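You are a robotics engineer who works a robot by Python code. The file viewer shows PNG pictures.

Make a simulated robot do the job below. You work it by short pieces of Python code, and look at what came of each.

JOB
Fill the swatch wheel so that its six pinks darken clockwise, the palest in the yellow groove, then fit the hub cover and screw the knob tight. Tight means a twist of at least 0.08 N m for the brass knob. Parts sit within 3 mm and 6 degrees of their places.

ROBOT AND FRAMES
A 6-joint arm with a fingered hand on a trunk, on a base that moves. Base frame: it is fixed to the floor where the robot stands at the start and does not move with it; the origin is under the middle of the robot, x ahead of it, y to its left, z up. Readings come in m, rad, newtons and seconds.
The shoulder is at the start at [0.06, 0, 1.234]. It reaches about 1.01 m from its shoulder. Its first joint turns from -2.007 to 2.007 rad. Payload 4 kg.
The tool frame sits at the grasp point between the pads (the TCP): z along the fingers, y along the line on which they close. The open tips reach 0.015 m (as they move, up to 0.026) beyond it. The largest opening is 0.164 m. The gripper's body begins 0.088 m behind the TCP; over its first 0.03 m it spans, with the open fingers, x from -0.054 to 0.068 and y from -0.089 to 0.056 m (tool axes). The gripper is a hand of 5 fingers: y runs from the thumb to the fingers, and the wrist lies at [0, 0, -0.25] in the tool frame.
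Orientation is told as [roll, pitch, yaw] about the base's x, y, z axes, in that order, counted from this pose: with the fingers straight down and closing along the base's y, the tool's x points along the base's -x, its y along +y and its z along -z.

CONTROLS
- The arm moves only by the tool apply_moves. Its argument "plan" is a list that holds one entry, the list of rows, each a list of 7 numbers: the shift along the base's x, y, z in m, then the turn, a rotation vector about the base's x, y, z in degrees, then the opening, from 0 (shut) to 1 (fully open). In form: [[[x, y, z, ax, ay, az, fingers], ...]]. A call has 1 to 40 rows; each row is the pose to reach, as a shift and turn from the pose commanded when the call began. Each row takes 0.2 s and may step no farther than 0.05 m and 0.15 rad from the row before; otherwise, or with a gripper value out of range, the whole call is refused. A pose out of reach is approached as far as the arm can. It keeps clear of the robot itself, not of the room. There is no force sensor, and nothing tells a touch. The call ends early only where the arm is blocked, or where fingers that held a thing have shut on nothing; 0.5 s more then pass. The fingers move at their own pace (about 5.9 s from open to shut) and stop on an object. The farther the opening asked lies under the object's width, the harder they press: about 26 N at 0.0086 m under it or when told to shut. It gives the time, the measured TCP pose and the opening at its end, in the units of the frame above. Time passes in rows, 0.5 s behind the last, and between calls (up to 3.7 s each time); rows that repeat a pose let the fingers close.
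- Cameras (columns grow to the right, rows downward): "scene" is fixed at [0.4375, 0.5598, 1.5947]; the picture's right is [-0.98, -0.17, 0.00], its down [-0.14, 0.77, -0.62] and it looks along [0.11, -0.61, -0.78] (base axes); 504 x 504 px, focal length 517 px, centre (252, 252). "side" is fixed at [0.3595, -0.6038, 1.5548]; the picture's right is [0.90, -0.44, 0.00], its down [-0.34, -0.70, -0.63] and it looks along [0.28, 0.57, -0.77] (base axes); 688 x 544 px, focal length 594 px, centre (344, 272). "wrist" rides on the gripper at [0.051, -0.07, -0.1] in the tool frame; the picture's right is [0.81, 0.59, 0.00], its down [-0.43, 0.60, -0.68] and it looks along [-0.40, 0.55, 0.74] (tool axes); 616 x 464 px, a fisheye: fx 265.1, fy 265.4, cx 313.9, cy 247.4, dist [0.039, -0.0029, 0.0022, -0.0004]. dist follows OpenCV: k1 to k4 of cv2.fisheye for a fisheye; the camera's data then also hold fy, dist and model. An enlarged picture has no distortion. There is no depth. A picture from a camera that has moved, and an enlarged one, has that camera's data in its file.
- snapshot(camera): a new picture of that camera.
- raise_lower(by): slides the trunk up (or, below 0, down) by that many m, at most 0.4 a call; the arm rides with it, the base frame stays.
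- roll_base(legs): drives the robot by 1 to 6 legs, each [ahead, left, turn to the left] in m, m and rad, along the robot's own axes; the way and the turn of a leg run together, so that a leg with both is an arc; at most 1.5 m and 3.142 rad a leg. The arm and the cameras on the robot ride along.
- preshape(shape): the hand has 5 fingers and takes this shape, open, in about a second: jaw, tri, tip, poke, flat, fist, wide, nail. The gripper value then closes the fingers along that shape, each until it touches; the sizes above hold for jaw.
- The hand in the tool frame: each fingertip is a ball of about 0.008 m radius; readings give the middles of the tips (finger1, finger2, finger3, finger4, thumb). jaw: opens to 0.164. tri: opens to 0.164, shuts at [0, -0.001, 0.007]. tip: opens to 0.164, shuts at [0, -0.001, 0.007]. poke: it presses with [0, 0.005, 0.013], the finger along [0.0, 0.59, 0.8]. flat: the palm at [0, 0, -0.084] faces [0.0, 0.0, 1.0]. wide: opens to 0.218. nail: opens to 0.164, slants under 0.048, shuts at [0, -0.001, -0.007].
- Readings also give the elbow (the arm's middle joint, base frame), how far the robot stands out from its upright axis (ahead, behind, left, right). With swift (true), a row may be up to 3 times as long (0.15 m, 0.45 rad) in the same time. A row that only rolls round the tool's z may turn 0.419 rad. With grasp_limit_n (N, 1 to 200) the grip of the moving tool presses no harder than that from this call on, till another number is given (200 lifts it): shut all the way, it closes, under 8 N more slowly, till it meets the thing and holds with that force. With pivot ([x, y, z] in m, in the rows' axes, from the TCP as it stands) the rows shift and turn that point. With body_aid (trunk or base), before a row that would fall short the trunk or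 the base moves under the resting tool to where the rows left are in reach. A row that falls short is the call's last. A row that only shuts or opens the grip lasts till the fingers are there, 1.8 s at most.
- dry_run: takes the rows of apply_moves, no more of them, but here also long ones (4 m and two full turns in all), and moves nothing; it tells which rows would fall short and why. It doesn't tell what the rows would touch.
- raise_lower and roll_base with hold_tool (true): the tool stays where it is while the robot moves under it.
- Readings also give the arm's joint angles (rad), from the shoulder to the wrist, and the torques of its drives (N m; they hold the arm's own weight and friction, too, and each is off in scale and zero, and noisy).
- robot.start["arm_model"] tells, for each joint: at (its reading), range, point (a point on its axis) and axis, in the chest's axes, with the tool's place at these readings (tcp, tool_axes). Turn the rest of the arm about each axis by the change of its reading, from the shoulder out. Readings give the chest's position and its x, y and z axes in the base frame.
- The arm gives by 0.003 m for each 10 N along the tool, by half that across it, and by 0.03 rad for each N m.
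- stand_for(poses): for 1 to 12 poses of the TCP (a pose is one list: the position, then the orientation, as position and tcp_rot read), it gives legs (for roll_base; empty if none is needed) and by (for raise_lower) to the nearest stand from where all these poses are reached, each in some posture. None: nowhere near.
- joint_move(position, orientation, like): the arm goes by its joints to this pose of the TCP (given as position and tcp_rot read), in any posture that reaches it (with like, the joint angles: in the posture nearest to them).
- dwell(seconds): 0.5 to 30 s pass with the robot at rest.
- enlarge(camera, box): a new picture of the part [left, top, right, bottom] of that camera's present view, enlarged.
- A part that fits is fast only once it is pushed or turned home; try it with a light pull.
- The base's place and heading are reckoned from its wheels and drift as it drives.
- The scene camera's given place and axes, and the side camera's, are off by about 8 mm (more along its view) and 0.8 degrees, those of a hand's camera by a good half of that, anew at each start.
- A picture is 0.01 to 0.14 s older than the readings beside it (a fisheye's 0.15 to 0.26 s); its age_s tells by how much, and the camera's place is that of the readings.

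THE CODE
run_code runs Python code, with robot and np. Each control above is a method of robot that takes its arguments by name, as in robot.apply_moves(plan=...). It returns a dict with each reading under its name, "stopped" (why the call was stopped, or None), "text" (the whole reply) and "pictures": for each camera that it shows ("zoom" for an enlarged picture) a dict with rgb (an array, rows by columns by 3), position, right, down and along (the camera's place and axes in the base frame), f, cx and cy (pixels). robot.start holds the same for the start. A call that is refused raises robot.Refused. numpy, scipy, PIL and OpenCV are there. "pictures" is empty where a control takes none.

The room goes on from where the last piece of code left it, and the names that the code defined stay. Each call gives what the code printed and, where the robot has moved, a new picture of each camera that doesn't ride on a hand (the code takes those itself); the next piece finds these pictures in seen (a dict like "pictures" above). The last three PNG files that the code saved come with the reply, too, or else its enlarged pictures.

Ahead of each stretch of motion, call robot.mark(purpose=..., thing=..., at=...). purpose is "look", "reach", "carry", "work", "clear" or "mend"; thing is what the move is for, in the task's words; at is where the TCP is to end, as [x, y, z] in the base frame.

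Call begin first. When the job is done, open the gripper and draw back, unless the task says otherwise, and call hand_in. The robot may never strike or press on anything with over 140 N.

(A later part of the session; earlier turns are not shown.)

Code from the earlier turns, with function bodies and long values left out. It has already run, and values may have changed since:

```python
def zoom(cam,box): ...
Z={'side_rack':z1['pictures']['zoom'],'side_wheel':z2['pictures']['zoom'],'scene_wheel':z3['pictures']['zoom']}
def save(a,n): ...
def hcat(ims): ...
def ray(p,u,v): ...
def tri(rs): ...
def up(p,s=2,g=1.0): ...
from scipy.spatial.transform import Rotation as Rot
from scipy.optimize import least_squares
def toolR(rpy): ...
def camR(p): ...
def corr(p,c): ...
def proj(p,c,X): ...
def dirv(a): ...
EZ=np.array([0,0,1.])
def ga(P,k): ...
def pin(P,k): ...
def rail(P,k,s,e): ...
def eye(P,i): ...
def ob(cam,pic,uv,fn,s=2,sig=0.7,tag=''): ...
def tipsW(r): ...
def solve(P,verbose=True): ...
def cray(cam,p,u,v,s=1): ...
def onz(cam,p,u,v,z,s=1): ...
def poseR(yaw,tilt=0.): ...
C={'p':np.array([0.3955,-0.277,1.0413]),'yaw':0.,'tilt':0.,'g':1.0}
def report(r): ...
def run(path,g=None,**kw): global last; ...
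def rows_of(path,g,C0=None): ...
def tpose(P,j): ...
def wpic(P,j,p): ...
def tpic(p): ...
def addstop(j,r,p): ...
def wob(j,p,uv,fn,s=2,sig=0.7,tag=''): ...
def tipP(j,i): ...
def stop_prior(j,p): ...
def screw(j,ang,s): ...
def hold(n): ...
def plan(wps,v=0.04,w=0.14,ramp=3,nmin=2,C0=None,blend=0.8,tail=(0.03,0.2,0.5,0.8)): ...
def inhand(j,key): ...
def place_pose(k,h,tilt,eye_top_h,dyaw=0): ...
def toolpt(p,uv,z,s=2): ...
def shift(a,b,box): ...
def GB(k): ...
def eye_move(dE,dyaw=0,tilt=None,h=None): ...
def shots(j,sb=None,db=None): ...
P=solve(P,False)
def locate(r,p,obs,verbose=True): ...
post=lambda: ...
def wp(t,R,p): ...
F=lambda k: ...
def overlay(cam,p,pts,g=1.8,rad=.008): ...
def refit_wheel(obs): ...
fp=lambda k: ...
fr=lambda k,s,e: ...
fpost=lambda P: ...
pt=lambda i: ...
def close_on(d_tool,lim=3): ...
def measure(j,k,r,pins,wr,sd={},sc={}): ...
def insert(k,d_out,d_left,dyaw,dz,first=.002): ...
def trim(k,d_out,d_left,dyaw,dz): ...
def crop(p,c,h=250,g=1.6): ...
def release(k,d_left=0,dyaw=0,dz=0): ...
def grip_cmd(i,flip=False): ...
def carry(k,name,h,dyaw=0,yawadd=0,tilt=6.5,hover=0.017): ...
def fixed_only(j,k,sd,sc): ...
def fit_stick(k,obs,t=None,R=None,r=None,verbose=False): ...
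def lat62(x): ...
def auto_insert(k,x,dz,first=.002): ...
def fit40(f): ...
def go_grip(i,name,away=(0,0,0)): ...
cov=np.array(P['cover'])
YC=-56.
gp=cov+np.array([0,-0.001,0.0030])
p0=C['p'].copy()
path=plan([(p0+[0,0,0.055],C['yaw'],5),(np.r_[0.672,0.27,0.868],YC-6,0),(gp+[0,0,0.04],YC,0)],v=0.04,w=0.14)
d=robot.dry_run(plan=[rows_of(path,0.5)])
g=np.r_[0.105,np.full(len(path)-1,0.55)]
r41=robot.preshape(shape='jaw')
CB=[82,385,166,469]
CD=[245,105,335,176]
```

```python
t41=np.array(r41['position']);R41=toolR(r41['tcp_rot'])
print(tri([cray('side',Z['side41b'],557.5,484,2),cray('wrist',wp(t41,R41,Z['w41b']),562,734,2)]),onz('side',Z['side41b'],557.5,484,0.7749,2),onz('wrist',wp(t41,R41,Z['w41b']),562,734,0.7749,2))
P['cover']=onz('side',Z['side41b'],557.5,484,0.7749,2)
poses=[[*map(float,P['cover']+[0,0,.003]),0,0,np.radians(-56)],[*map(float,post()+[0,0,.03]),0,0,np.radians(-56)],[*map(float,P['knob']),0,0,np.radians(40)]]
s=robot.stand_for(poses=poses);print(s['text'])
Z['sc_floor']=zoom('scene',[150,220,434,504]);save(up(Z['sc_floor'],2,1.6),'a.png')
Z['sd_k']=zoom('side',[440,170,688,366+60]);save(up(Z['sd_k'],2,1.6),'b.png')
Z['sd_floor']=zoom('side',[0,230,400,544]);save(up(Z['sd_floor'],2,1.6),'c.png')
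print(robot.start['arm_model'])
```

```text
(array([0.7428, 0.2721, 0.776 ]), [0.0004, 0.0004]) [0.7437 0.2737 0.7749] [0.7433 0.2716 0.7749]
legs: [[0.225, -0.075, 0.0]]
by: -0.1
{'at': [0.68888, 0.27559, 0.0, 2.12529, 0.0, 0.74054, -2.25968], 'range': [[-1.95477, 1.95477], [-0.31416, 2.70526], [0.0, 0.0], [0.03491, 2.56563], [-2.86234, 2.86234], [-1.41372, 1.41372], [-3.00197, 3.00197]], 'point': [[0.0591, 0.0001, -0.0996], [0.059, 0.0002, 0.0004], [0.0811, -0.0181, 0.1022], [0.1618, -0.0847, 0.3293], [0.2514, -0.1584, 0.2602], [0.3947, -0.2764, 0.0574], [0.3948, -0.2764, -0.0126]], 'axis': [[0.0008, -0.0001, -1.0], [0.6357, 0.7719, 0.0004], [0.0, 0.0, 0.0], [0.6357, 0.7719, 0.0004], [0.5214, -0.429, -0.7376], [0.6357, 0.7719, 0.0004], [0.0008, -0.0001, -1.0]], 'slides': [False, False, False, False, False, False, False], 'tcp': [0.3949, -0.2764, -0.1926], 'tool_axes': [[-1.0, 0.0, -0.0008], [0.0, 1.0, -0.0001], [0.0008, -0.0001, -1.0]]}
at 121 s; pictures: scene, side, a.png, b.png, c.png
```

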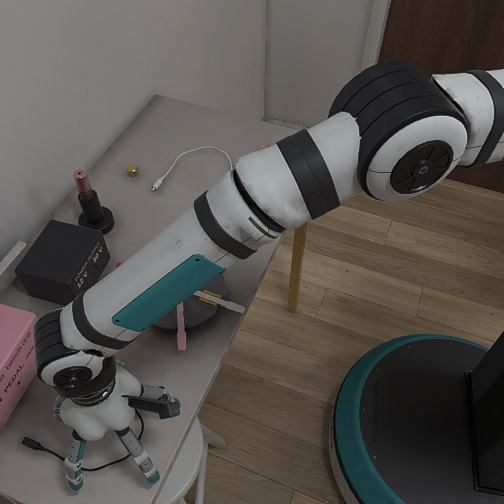

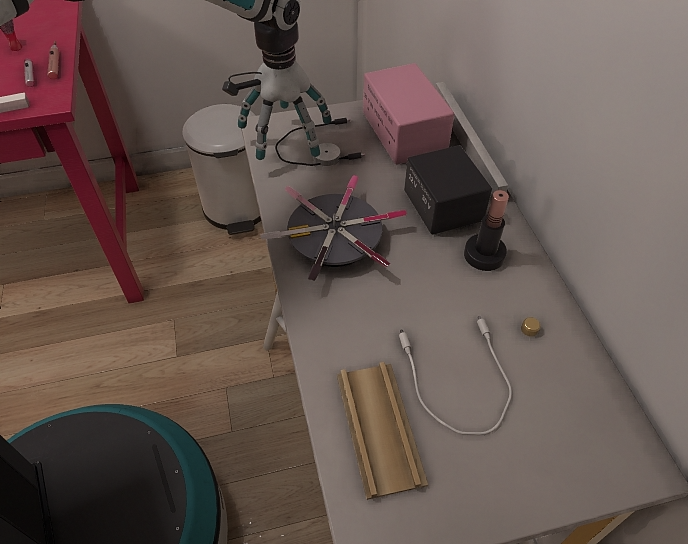

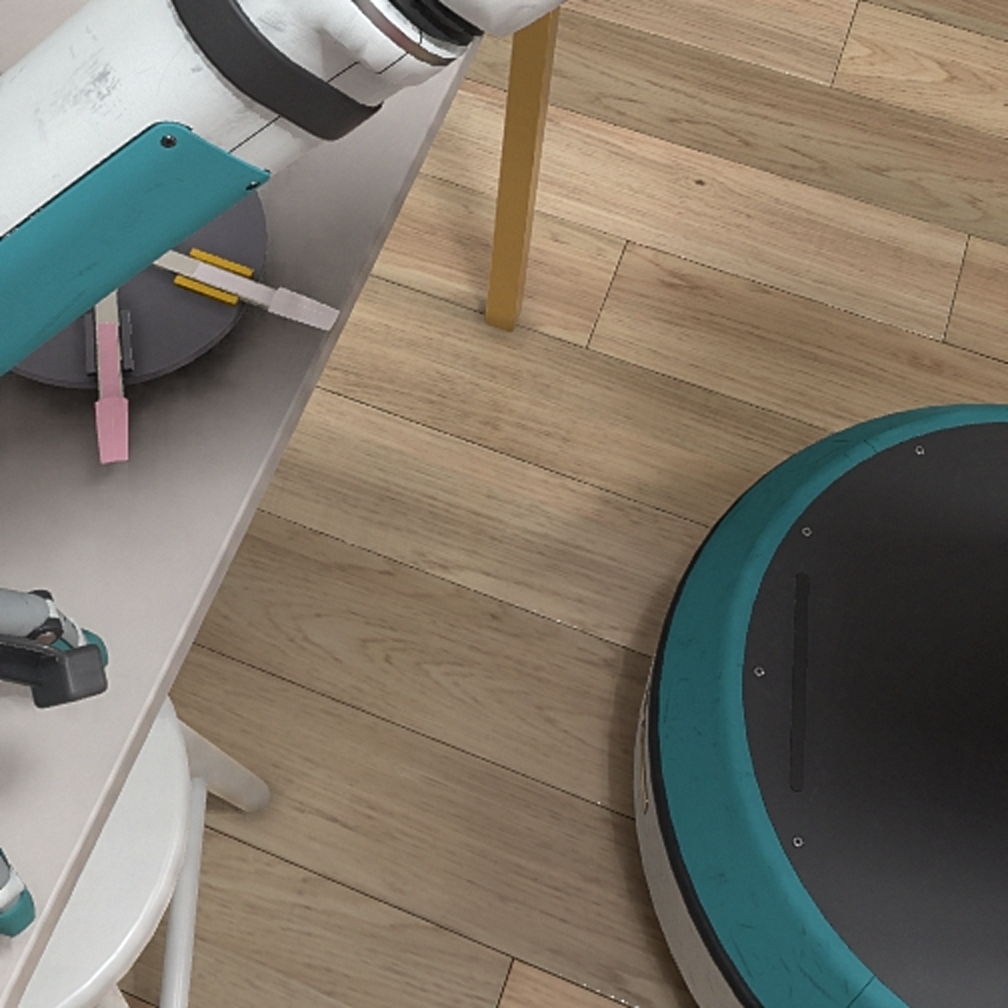

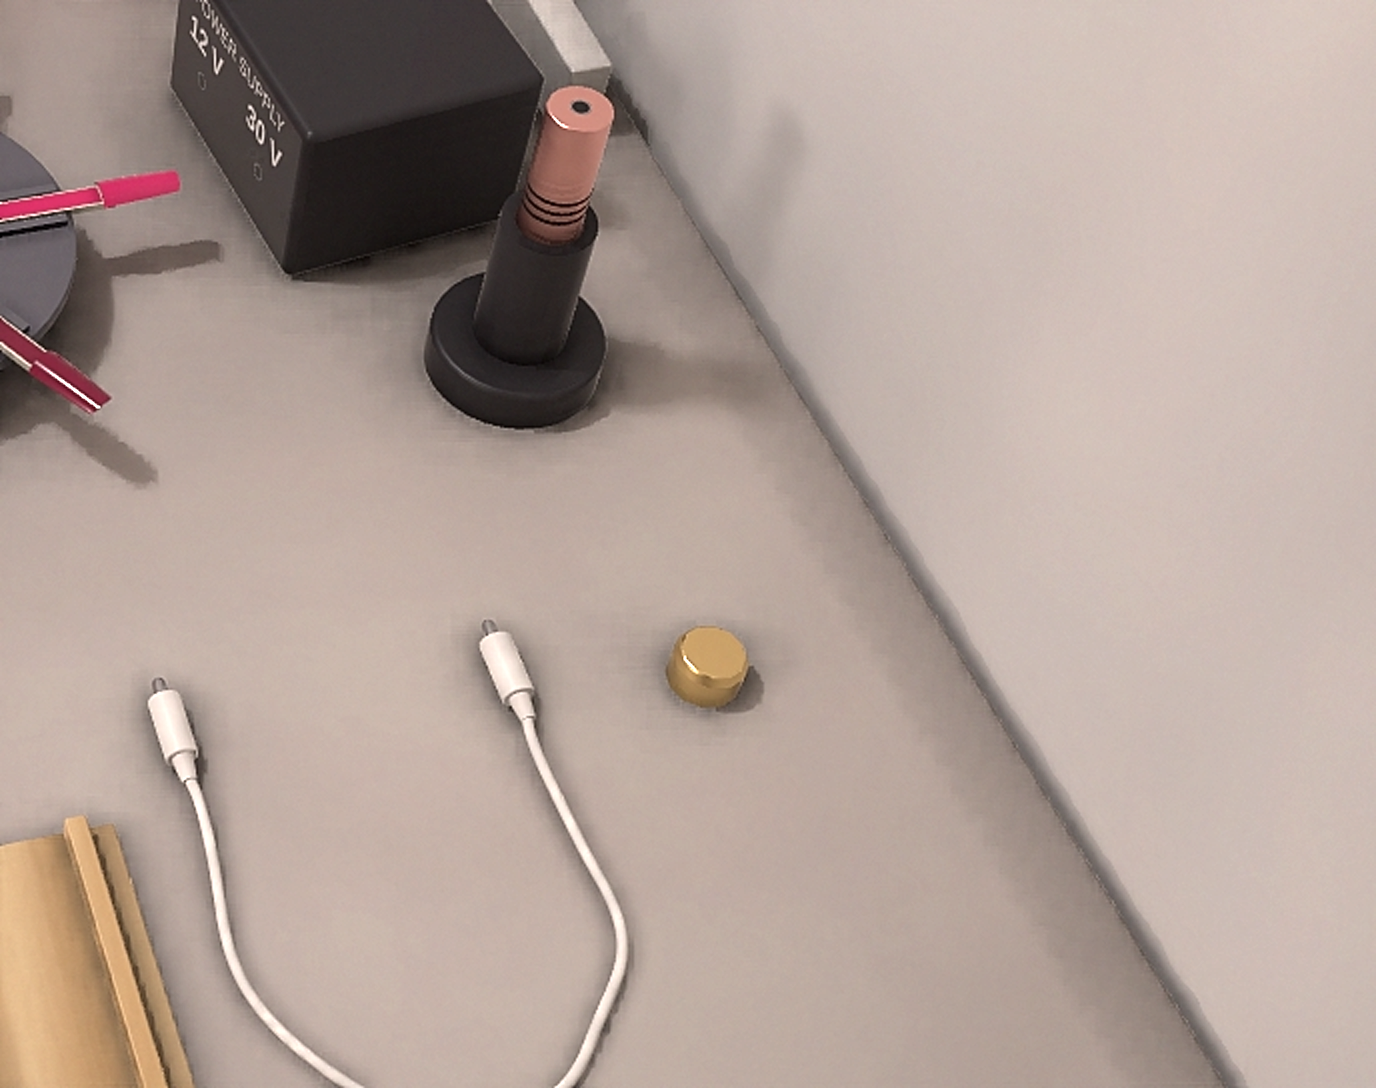

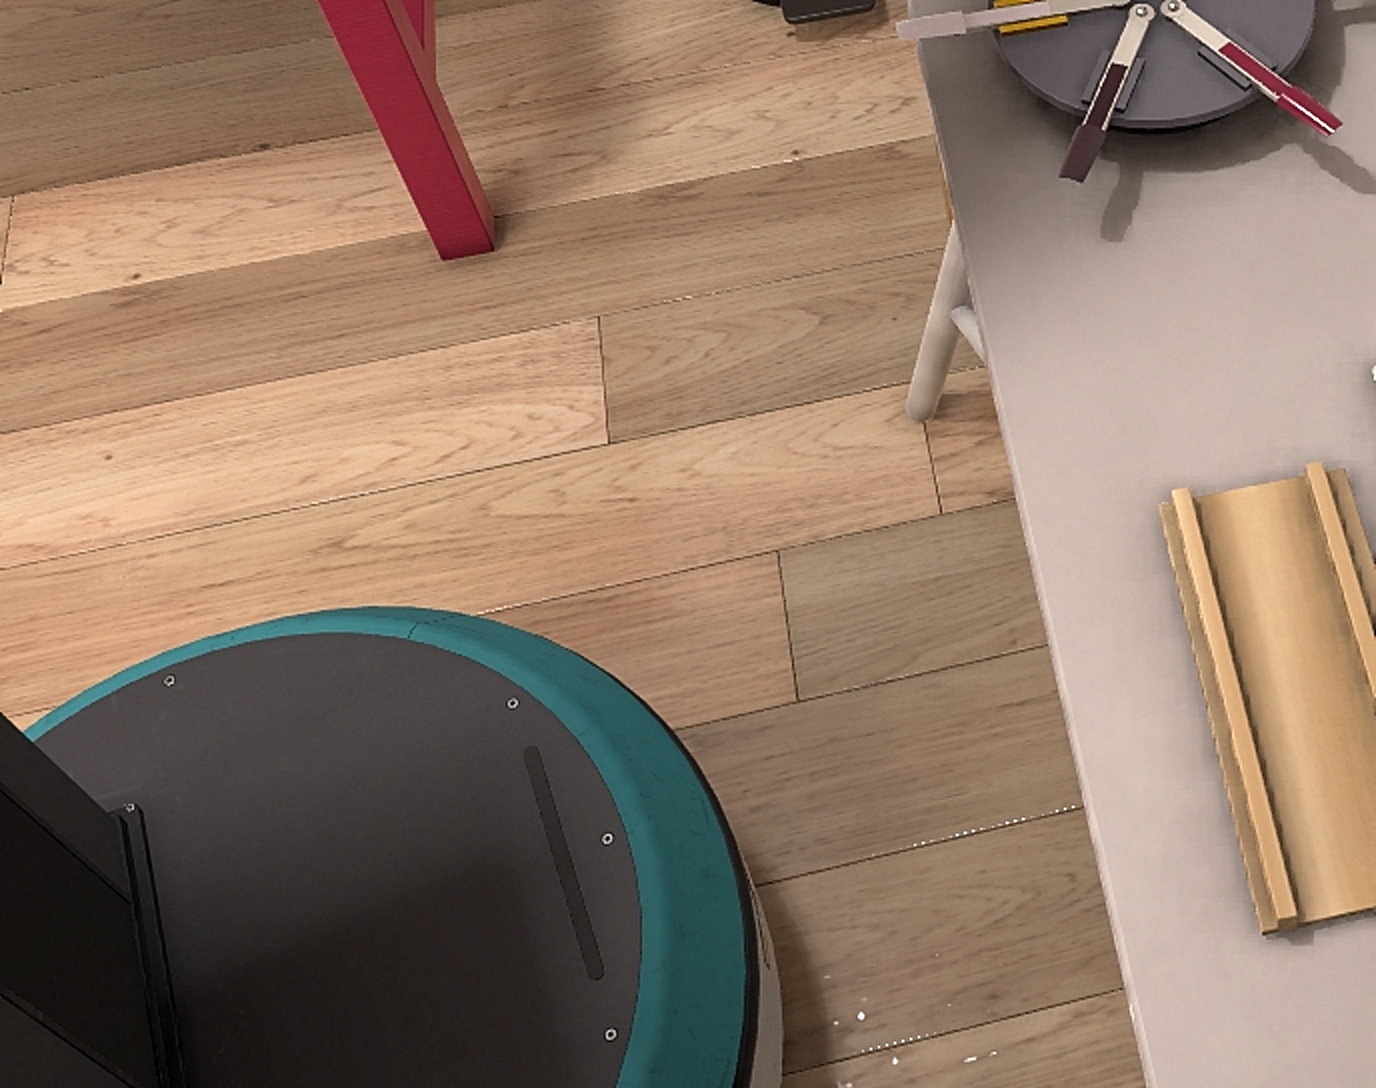

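```python
leg=onz('scene',Z['sc_floor'],502,325,0,2);st=onz('scene',Z['sc_floor'],258,800,0.01,2);st2=onz('side',Z['sd_floor'],920,412,0.01,2)
print(leg,st,st2)
e1=onz('side',Z['sd_k'],700,240,0.76,2);e2=onz('side',Z['sd_k'],1100,910,0.76,2);print(e1,e2)
d=(e2-e1)/np.linalg.norm(e2-e1);print('knob to back edge',np.linalg.norm(np.cross(np.r_[P['knob'][:2],0.76]-e1,d)))
print('knob now',onz('side',Z['sd_k'],712,652,0.7776,2))
for b in [(0.14,0),(0.15,0),(0.16,0),(0.14,-0.04)]:
    b=np.array(b);sh=np.r_[b+[0.06,0],1.234]
    print(b,[round(np.linalg.norm(o[:2]-b)-0.308-0.02,3) for o in (leg,st)],[round(np.linalg.norm(X+[0,0,0.25]-sh),3) for X in (P['cover'],post(),P['knob'])])
for uv in [(200,672),(300,688),(400,678),(460,668),(750,592),(820,581),(900,570)]:
    X=onz('side',Z['side41b'],*uv,0.764,2)-np.array(P['cover']);print(round(np.hypot(*X[:2])*1000,1),round(np.degrees(np.arctan2(X[1],X[0]))))
```

```text
[ 0.4658 -0.4242  0.    ] [0.6081 0.0813 0.01  ] [0.569  0.3729 0.01  ]
[ 0.996  -0.0691  0.76  ] [ 0.922  -0.3956  0.76  ]
knob to back edge 0.09516206654520762
knob now [ 0.856  -0.2545  0.7776]
[0.14 0.  ] [np.float64(0.207), np.float64(0.147)] [np.float64(0.644), np.float64(0.489), np.float64(0.734)]
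[0.15 0.  ] [np.float64(0.201), np.float64(0.137)] [np.float64(0.635), np.float64(0.48), np.float64(0.725)]
[0.16 0.  ] [np.float64(0.195), np.float64(0.127)] [np.float64(0.627), np.float64(0.47), np.float64(0.716)]
[ 0.14 -0.04] [np.float64(0.176), np.float64(0.156)] [np.float64(0.662), np.float64(0.495), np.float64(0.721)]
53.4 -178
44.1 -166
33.5 -154
27.5 -144
27.2 -46
35.6 -37
45.9 -32
at 121 s; pictures: none, as the robot has not moved
```

```python
gp=np.array(P['cover'])+[0,0,0.003]
robot.mark(purpose='reach',thing='hub cover',at=[float(v) for v in gp])
r42=robot.roll_base(legs=[[0.14,0,0]],hold_tool=True);print(r42['text'])
Z['w42']=zoom('wrist',[190,190,320,310]);save(up(Z['w42'],2,1.6),'a.png')
Z['side42']=zoom('side',[215,60,365,178]);save(overlay('side',Z['side42'],tipsW(r42),1.5),'b.png')
Z['scene42']=zoom('scene',[40,364,180,504]);save(overlay('scene',Z['scene42'],tipsW(r42),1.5),'c.png')
print(Z['side42']['position'],Z['side41']['position'])
```

```text
time_s: 124.8
position: [0.6802, 0.3265, 0.8173]
tcp_rot: [-0.002, -0.002, -0.985]
opening: 0.1635
shape: jaw
fingertips: [[0.0851, -0.0282, 0.0062], [0.052, 0.0727, 0.0069], [-0.0527, 0.0721, 0.0073], [-0.0855, -0.0279, 0.006], [-0.0001, -0.0902, 0.0075]]
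joint angles: [-0.597, 1.028, 0.0, 1.522, 0.0, 0.593, 0.009]
joint torques: [0.5, -23.21, -2.0, -6.12, 0.16, 0.01, -0.01]
elbow: [0.4657, 0.1807, 1.3846]
trunk travel left (down, up): [-0.762, 0.228]
robot x, y, heading: [0.1376, 0.0032, -0.006]
stands out: [0.639, 0.329, 0.423, 0.308]
chest position: [0.141, 0.0035, 1.2337]
chest axes: [[1.0, -0.0027, -0.0017], [0.0027, 1.0, -0.0022], [0.0017, 0.0022, 1.0]]
[ 0.3595 -0.6038  1.5548] [ 0.3595 -0.6038  1.5548]
at 125 s; pictures: scene, side, a.png, b.png, c.png
```

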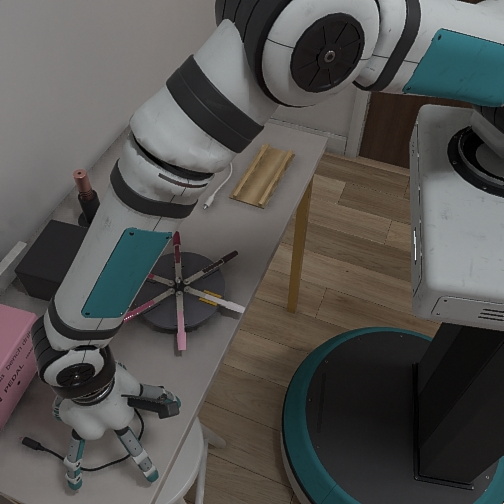

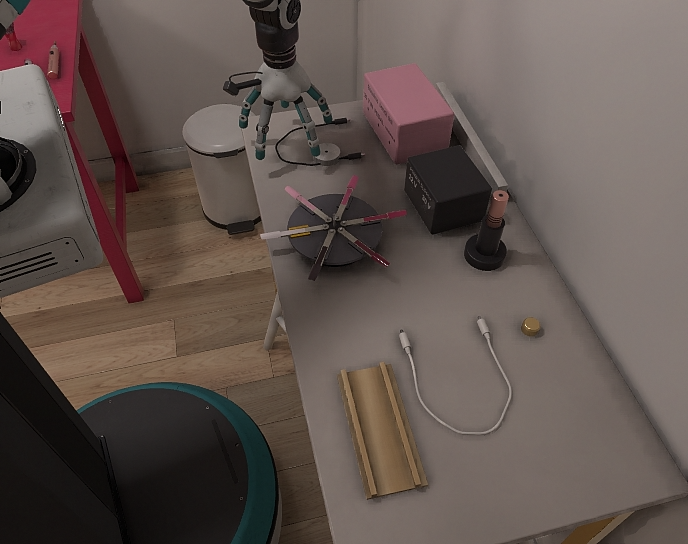

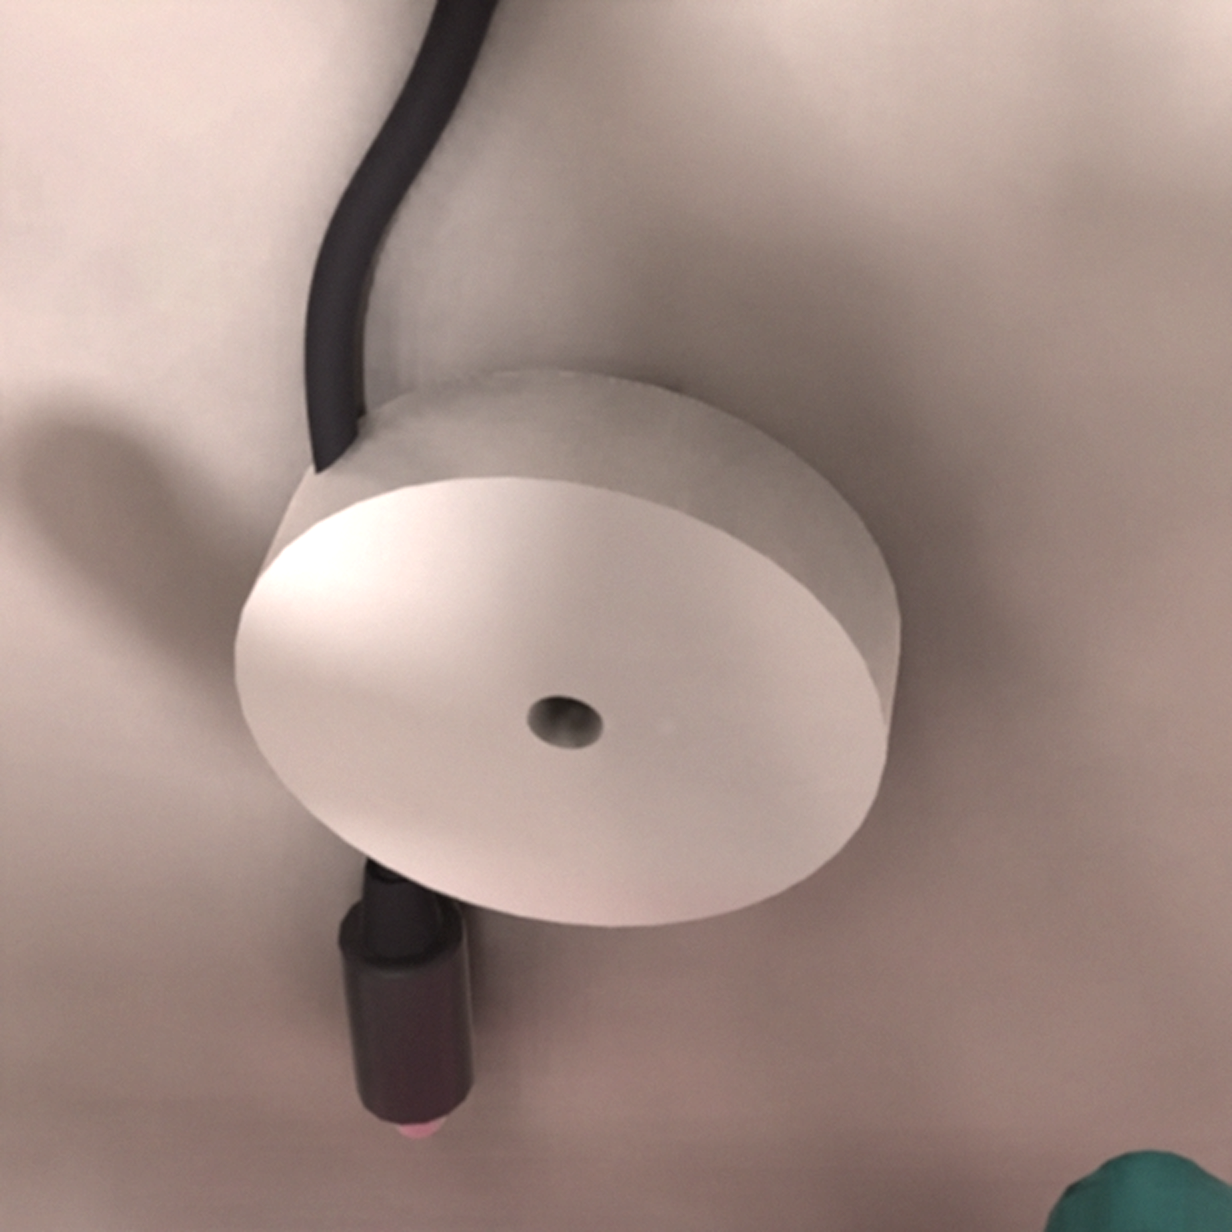

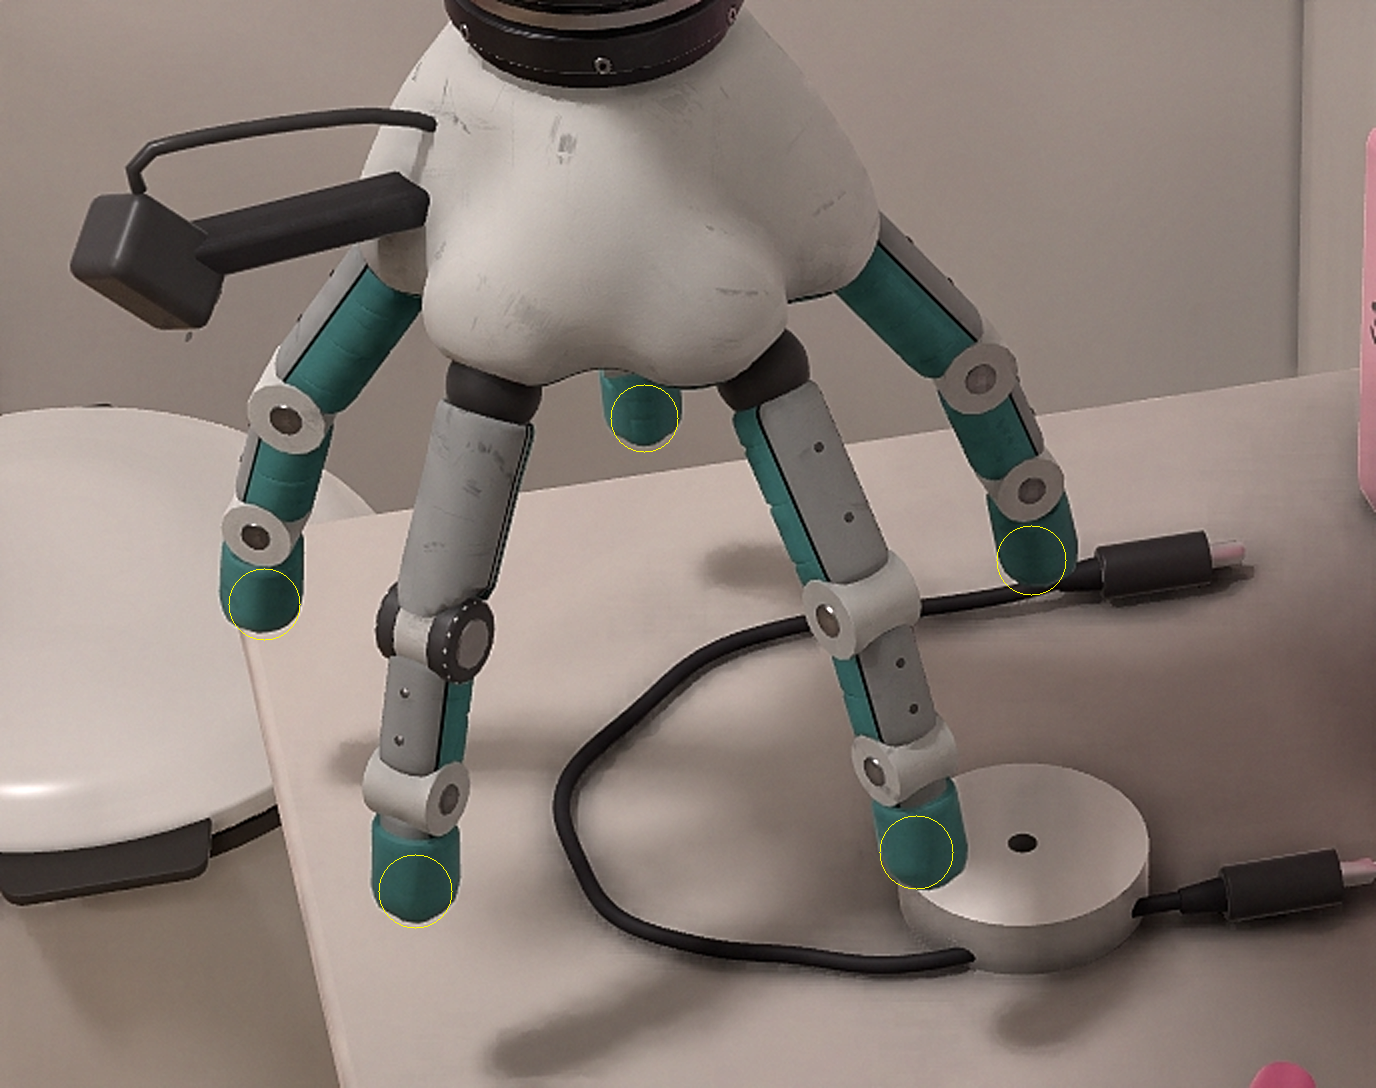

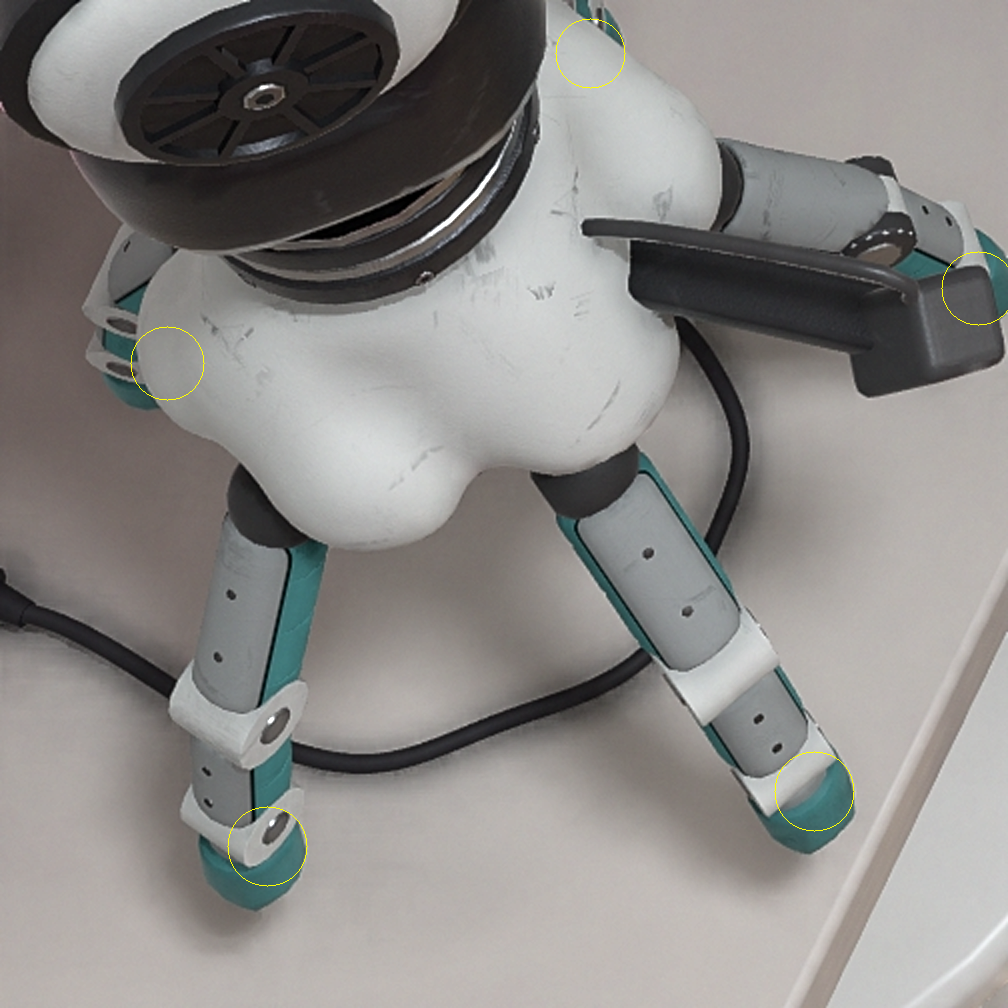

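```python
print(Z['scene42']['position'],Z['scene41']['position'])
t42=np.array(r42['position']);R42=toolR(r42['tcp_rot'])
print(onz('wrist',wp(t42,R42,Z['w42']),565,722,0.7749,2),P['cover'])
# same hand features before and after the roll
for a,b,z in [((586,677),(649,553),.88),((651,774),(687,611),.87)]:
    print('scene',(onz('scene',Z['scene42'],*b,z,2)-onz('scene',Z['scene41'],*a,z,2))*1000)
for a,b,z in [((216,473),(404,692),.84),((213,549),(399,741),.83),((1036,416),(900,663),.84),((1058,492),(914,709),.83)]:
    print('side',(onz('side',Z['side42'],*b,z,2)-onz('side',Z['side41'],*a,z,2))*1000)
print(onz('scene',Z['scene42'],365,765,0.762,2),onz('scene',Z['sceneC'],100,900,0.762,2))
```

```text
[0.4375 0.5598 1.5947] [0.4375 0.5598 1.5947]
[0.7419 0.2721 0.7749] [0.7437 0.2737 0.7749]
scene [ 1.1718 -0.6165  0.    ]
scene [ 1.3653 -0.6155  0.    ]
side [0.6464 2.1853 0.    ]
side [-0.3653  1.4155  0.    ]
side [0.809  0.1772 0.    ]
side [ 0.9091 -0.0236  0.    ]
[0.7151 0.3818 0.762 ] [0.7157 0.3816 0.762 ]
at 125 s; pictures: none, as the robot has not moved
```

```python
OFF=np.array([0.002,0.0014,-0.0007]);YC=-42.
gp=np.array(P['cover'])+[0,0,0.0035]-OFF
path=plan([(gp+[0,0,0.034],YC,0),(gp,YC,0)],v=[0.010,0.007],w=0.05,ramp=2,tail=(0.03,0.3,0.7),blend=1.2)
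print(len(path))
r43=run(path,0.44);print(r43['fingertips'])
CB=[60,330,160,430];CD=[285,110,375,181]
shots('43',CB,CD)
```

```text
16
t 128.1 stopped None pos [0.7435, 0.2745, 0.7779] err mm [ 1.7943  2.2374 -1.2   ] rot err [-0.46  0.18 -0.28] open 0.0733
   q [-0.468, 1.171, 0.0, 1.346, -0.005, 0.63, -0.363] tau [0.15, -25.25, -1.93, -6.1, 0.1, 0.02, 0.04]
[[0.0427, -0.014, 0.0057], [0.0266, 0.0349, 0.0061], [-0.026, 0.0362, 0.0062], [-0.0411, -0.0135, 0.0063], [-0.0005, -0.0443, 0.0067]]
at 128 s; pictures: scene, side, a.png, b.png, c.png
```

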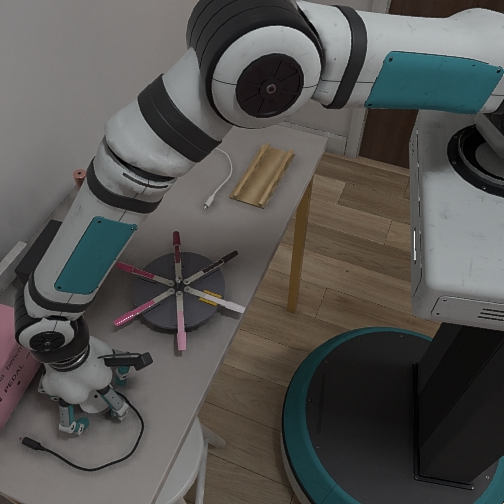

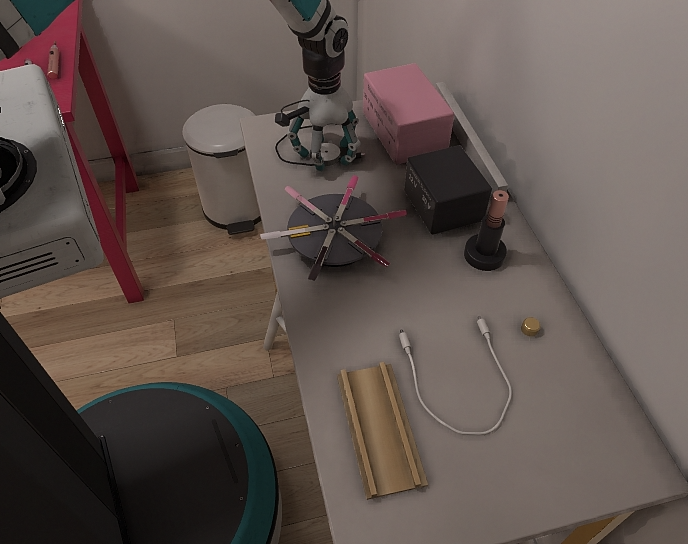

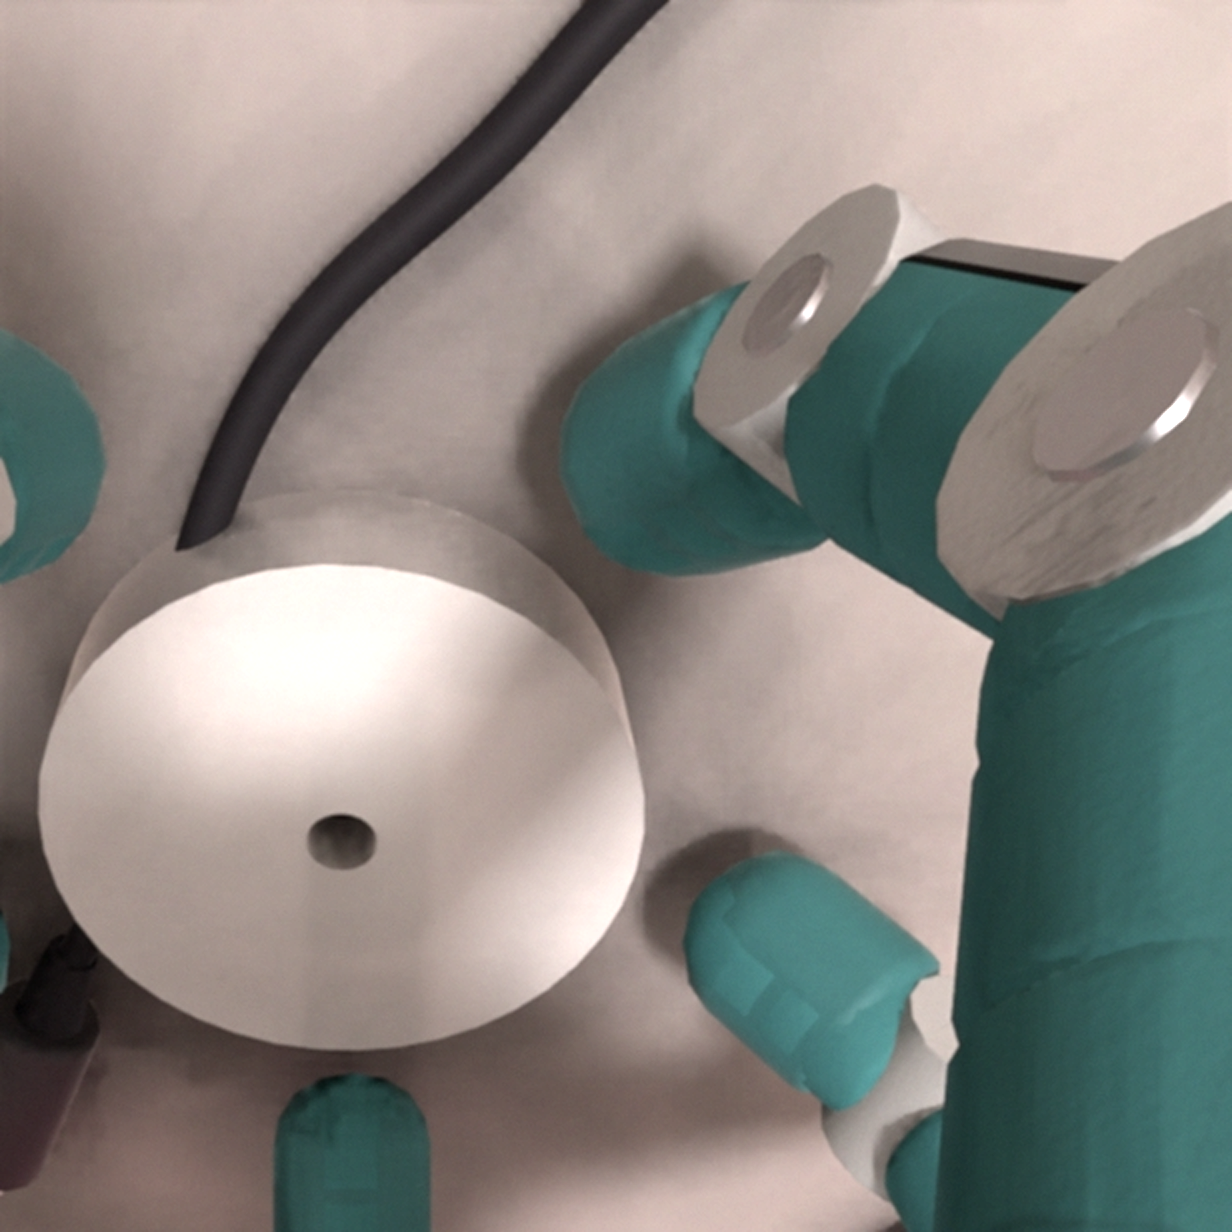

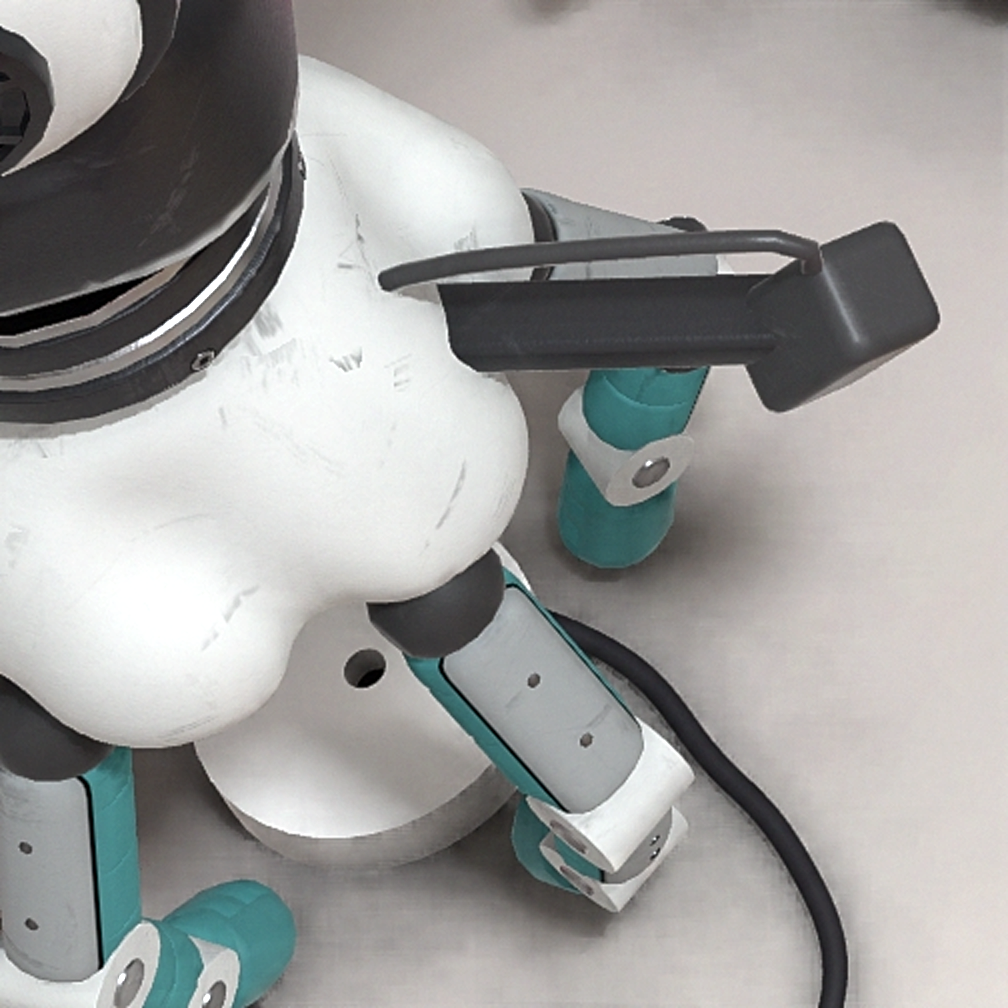

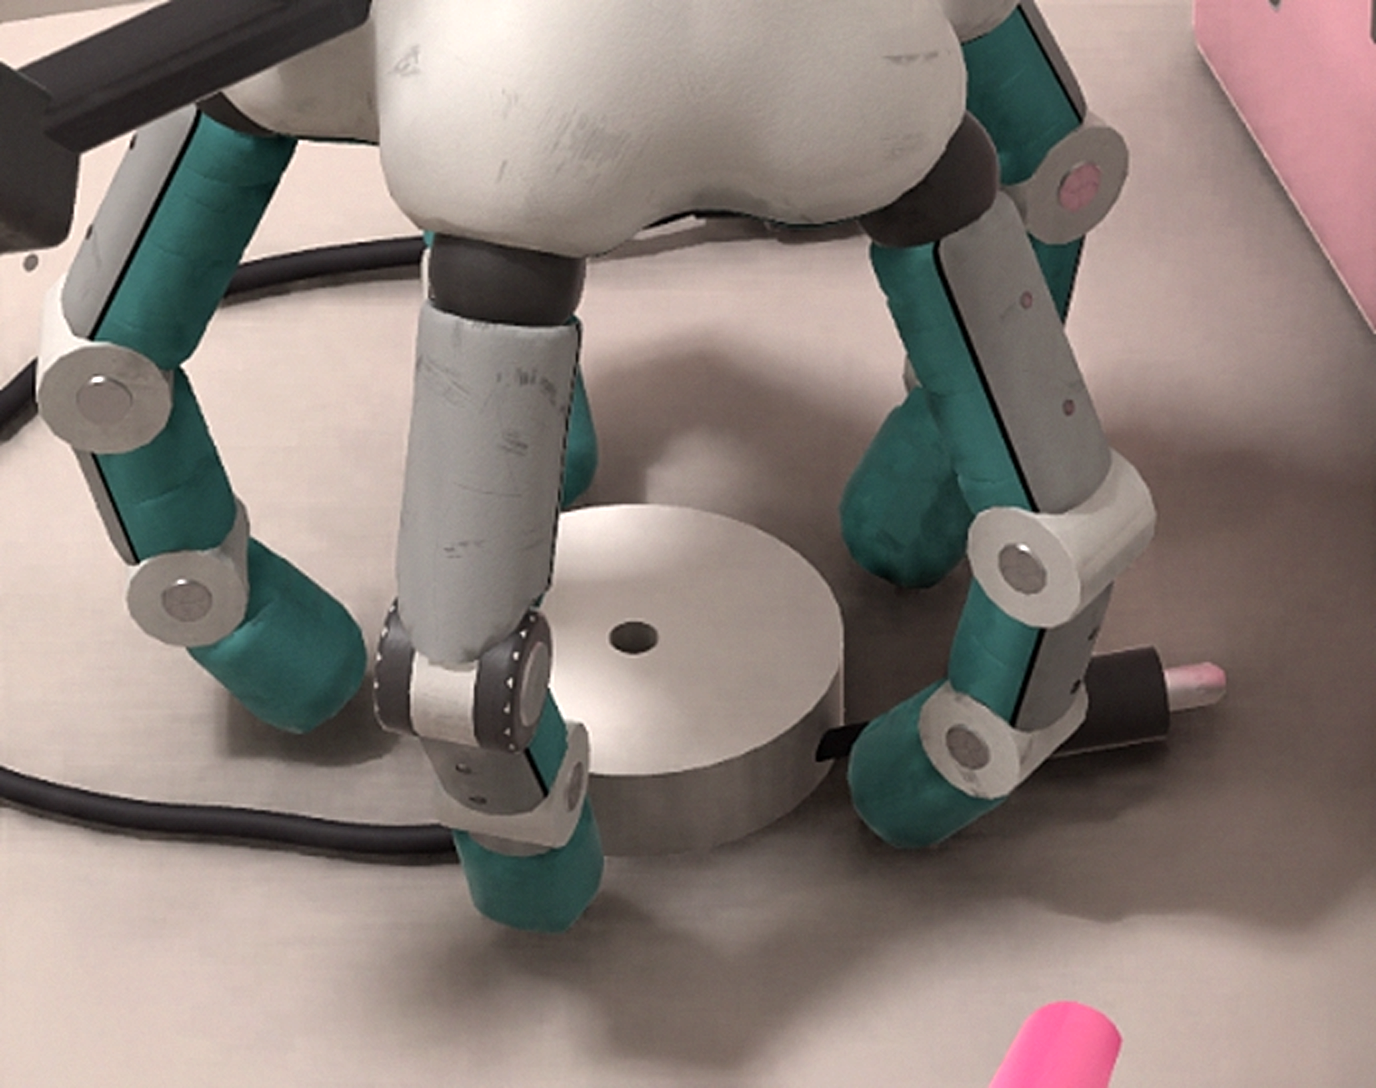

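```python
from scipy.ndimage import map_coordinates,gaussian_filter
print(tri([cray('side',Z['side43'],633.5,637,2),cray('scene',Z['scene43'],364,668,2)]))
def circ(x,rad,th,dz=0.):
    Rm=Rot.from_rotvec([x[3],x[4],0]).as_matrix()
    return x[:3]+np.stack([rad*np.cos(th),rad*np.sin(th),0*th+dz],-1)@Rm.T
def edges(cam,pic,x,rad,th,w=5,dz=0.):
    g=gaussian_filter(pic['rgb'].astype(float).mean(2),0.8)
    uv=proj(pic,P[cam],circ(x,rad,th,dz));tv=proj(pic,P[cam],circ(x,rad,th+1e-3,dz))-uv;tv/=np.linalg.norm(tv,axis=1)[:,None];n=np.c_[-tv[:,1],tv[:,0]]
    s=np.arange(-w,w+.01,.1);pts=uv[:,None]+s[None,:,None]*n[:,None]
    v=map_coordinates(g,[pts[...,1]-.5,pts[...,0]-.5],order=3,mode='nearest');gr=np.abs(np.gradient(v,axis=1))*10
    i=gr.argmax(1);return uv+s[i][:,None]*n,gr.max(1),n
def rim_res(cam,pic,x,rad,uvs,dz=0.):
    o,Rc=corr(pic,P[cam]);d=np.c_[(uvs[:,0]-pic['cx'])/pic['f'],(uvs[:,1]-pic['cy'])/pic['f'],np.ones(len(uvs))]@Rc.T
    n=Rot.from_rotvec([x[3],x[4],0]).apply(EZ);c=x[:3]+n*dz;s=((c-o)@n)/(d@n);X=o+d*s[:,None]
    return (np.linalg.norm(X-c,axis=1)-rad)*pic['f']/s
th=np.linspace(0,2*np.pi,90,endpoint=False)
# radius from fixed camera
x0=np.r_[0.6795,0.3274,0.7749,0,0];uv,gm,_=edges('scene',Z['sceneC'],x0,0.02775,th)
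s=least_squares(lambda y:rim_res('scene',Z['sceneC'],np.r_[y[:2],0.7749,0,0],y[2],uv),[0.6795,0.3274,.0277],loss='soft_l1',f_scale=.3);print(s.x,np.abs(s.fun).mean());RC=s.x[2]
def cover_in_hand(pic,hole,z0=0.0035,free=True):
    tp=dict(tpic(pic),rgb=pic['rgb']);x=np.r_[toolpt(pic,hole,z0),0,0]
    for w in (7,3):
        uv,gm,_=edges('wrist',tp,x,RC,th,w);ok=(gm>2)&(uv.min(1)>3)&(uv.max(1)<612)
        s=least_squares(lambda y:np.r_[rim_res('wrist',tp,y,RC,uv[ok]),2*(proj(tp,P['wrist'],y[:3])-np.array(hole)/2)],x,loss='cauchy',f_scale=.4,x_scale=.01);x=s.x
    print('cover in hand mm',x[:3]*1000,'tilt deg',np.degrees(x[3:]),'n',ok.sum(),'med res',np.median(np.abs(s.fun)))
    return x,uv[ok]
xc,_=cover_in_hand(Z['w43'],(342,842))
```

```text
(array([0.7438, 0.2738, 0.7748]), [0.0001, 0.0001])
[0.6795 0.3275 0.028 ] 0.14380269050210542
cover in hand mm [-1.0735 -0.3147  5.5939] tilt deg [-0.7043  0.2464] n 90 med res 0.13225797493594255
at 128 s; pictures: none, as the robot has not moved
```

```python
for j,hole,r in (('w41b',(562,734),r41),('w42',(565,722),r42),('w43',(342,842),r43)):
    t=np.array(r['position']);R=toolR(r['tcp_rot']);e=(P['cover']-t)@R
    xc_,_=cover_in_hand(Z[j],hole,e[2]);print('  by reading',e*1000, 'age',Z[j].get('age_s'),'ray at that z',toolpt(Z[j],hole,e[2])*1000)
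    o,_=corr(tpic(Z[j]),P['wrist']);print('  dist ratio',np.linalg.norm(xc_[:3]-o)/np.linalg.norm(e-o),o)
x0=np.r_[0.7438,0.2738,0.7748,0,0]
for cam,j in (('side','side43'),('side','side41b')):
    uv,gm,_=edges(cam,Z[j],x0,0.028,th,2)
    s=least_squares(lambda y:rim_res(cam,Z[j],np.r_[y[:2],0.7748,0,0],y[2],uv),[0.7438,0.2738,.0277],loss='cauchy',f_scale=.3);print(s.x*1000,np.median(np.abs(s.fun)))
print(RC)
save(overlay('side',Z['side43'],tipsW(r43),1.6),'a.png')
save(overlay('wrist',dict(tpic(Z['w43']),rgb=Z['w43']['rgb']),np.array(r43['fingertips']),1.6),'b.png')
```

```text
cover in hand mm [-81.2556  22.7084  42.9705] tilt deg [-0.401   0.2364] n 90 med res 0.13024911114753757
  by reading [-78.796   23.4804  42.0408] age 0.225 ray at that z [-80.2792  22.0267  42.0408]
  dist ratio 1.008710771574977 [ 0.0495 -0.0641 -0.0975]
cover in hand mm [-80.4469  22.1524  43.5805] tilt deg [-0.4215  0.2438] n 90 med res 0.14834296689098955
  by reading [-79.0529  23.7907  42.5107] age 0.206 ray at that z [-79.3916  21.4173  42.5107]
  dist ratio 1.0042767171021514 [ 0.0495 -0.0641 -0.0975]
cover in hand mm [-1.0725 -0.3149  5.5943] tilt deg [-0.7091  0.2521] n 90 med res 0.12729625869045652
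  by reading [-0.7066 -0.4571  3.0059] age 0.219 ray at that z [ 0.2576 -1.9396  3.0059]
  dist ratio 1.017309840813563 [ 0.0495 -0.0641 -0.0975]
[743.6725 273.5744  27.9755] 0.19150918836910552
[743.7001 273.6065  27.9697] 0.17469971756687971
0.028002410902478174
at 128 s; pictures: a.png, b.png
```

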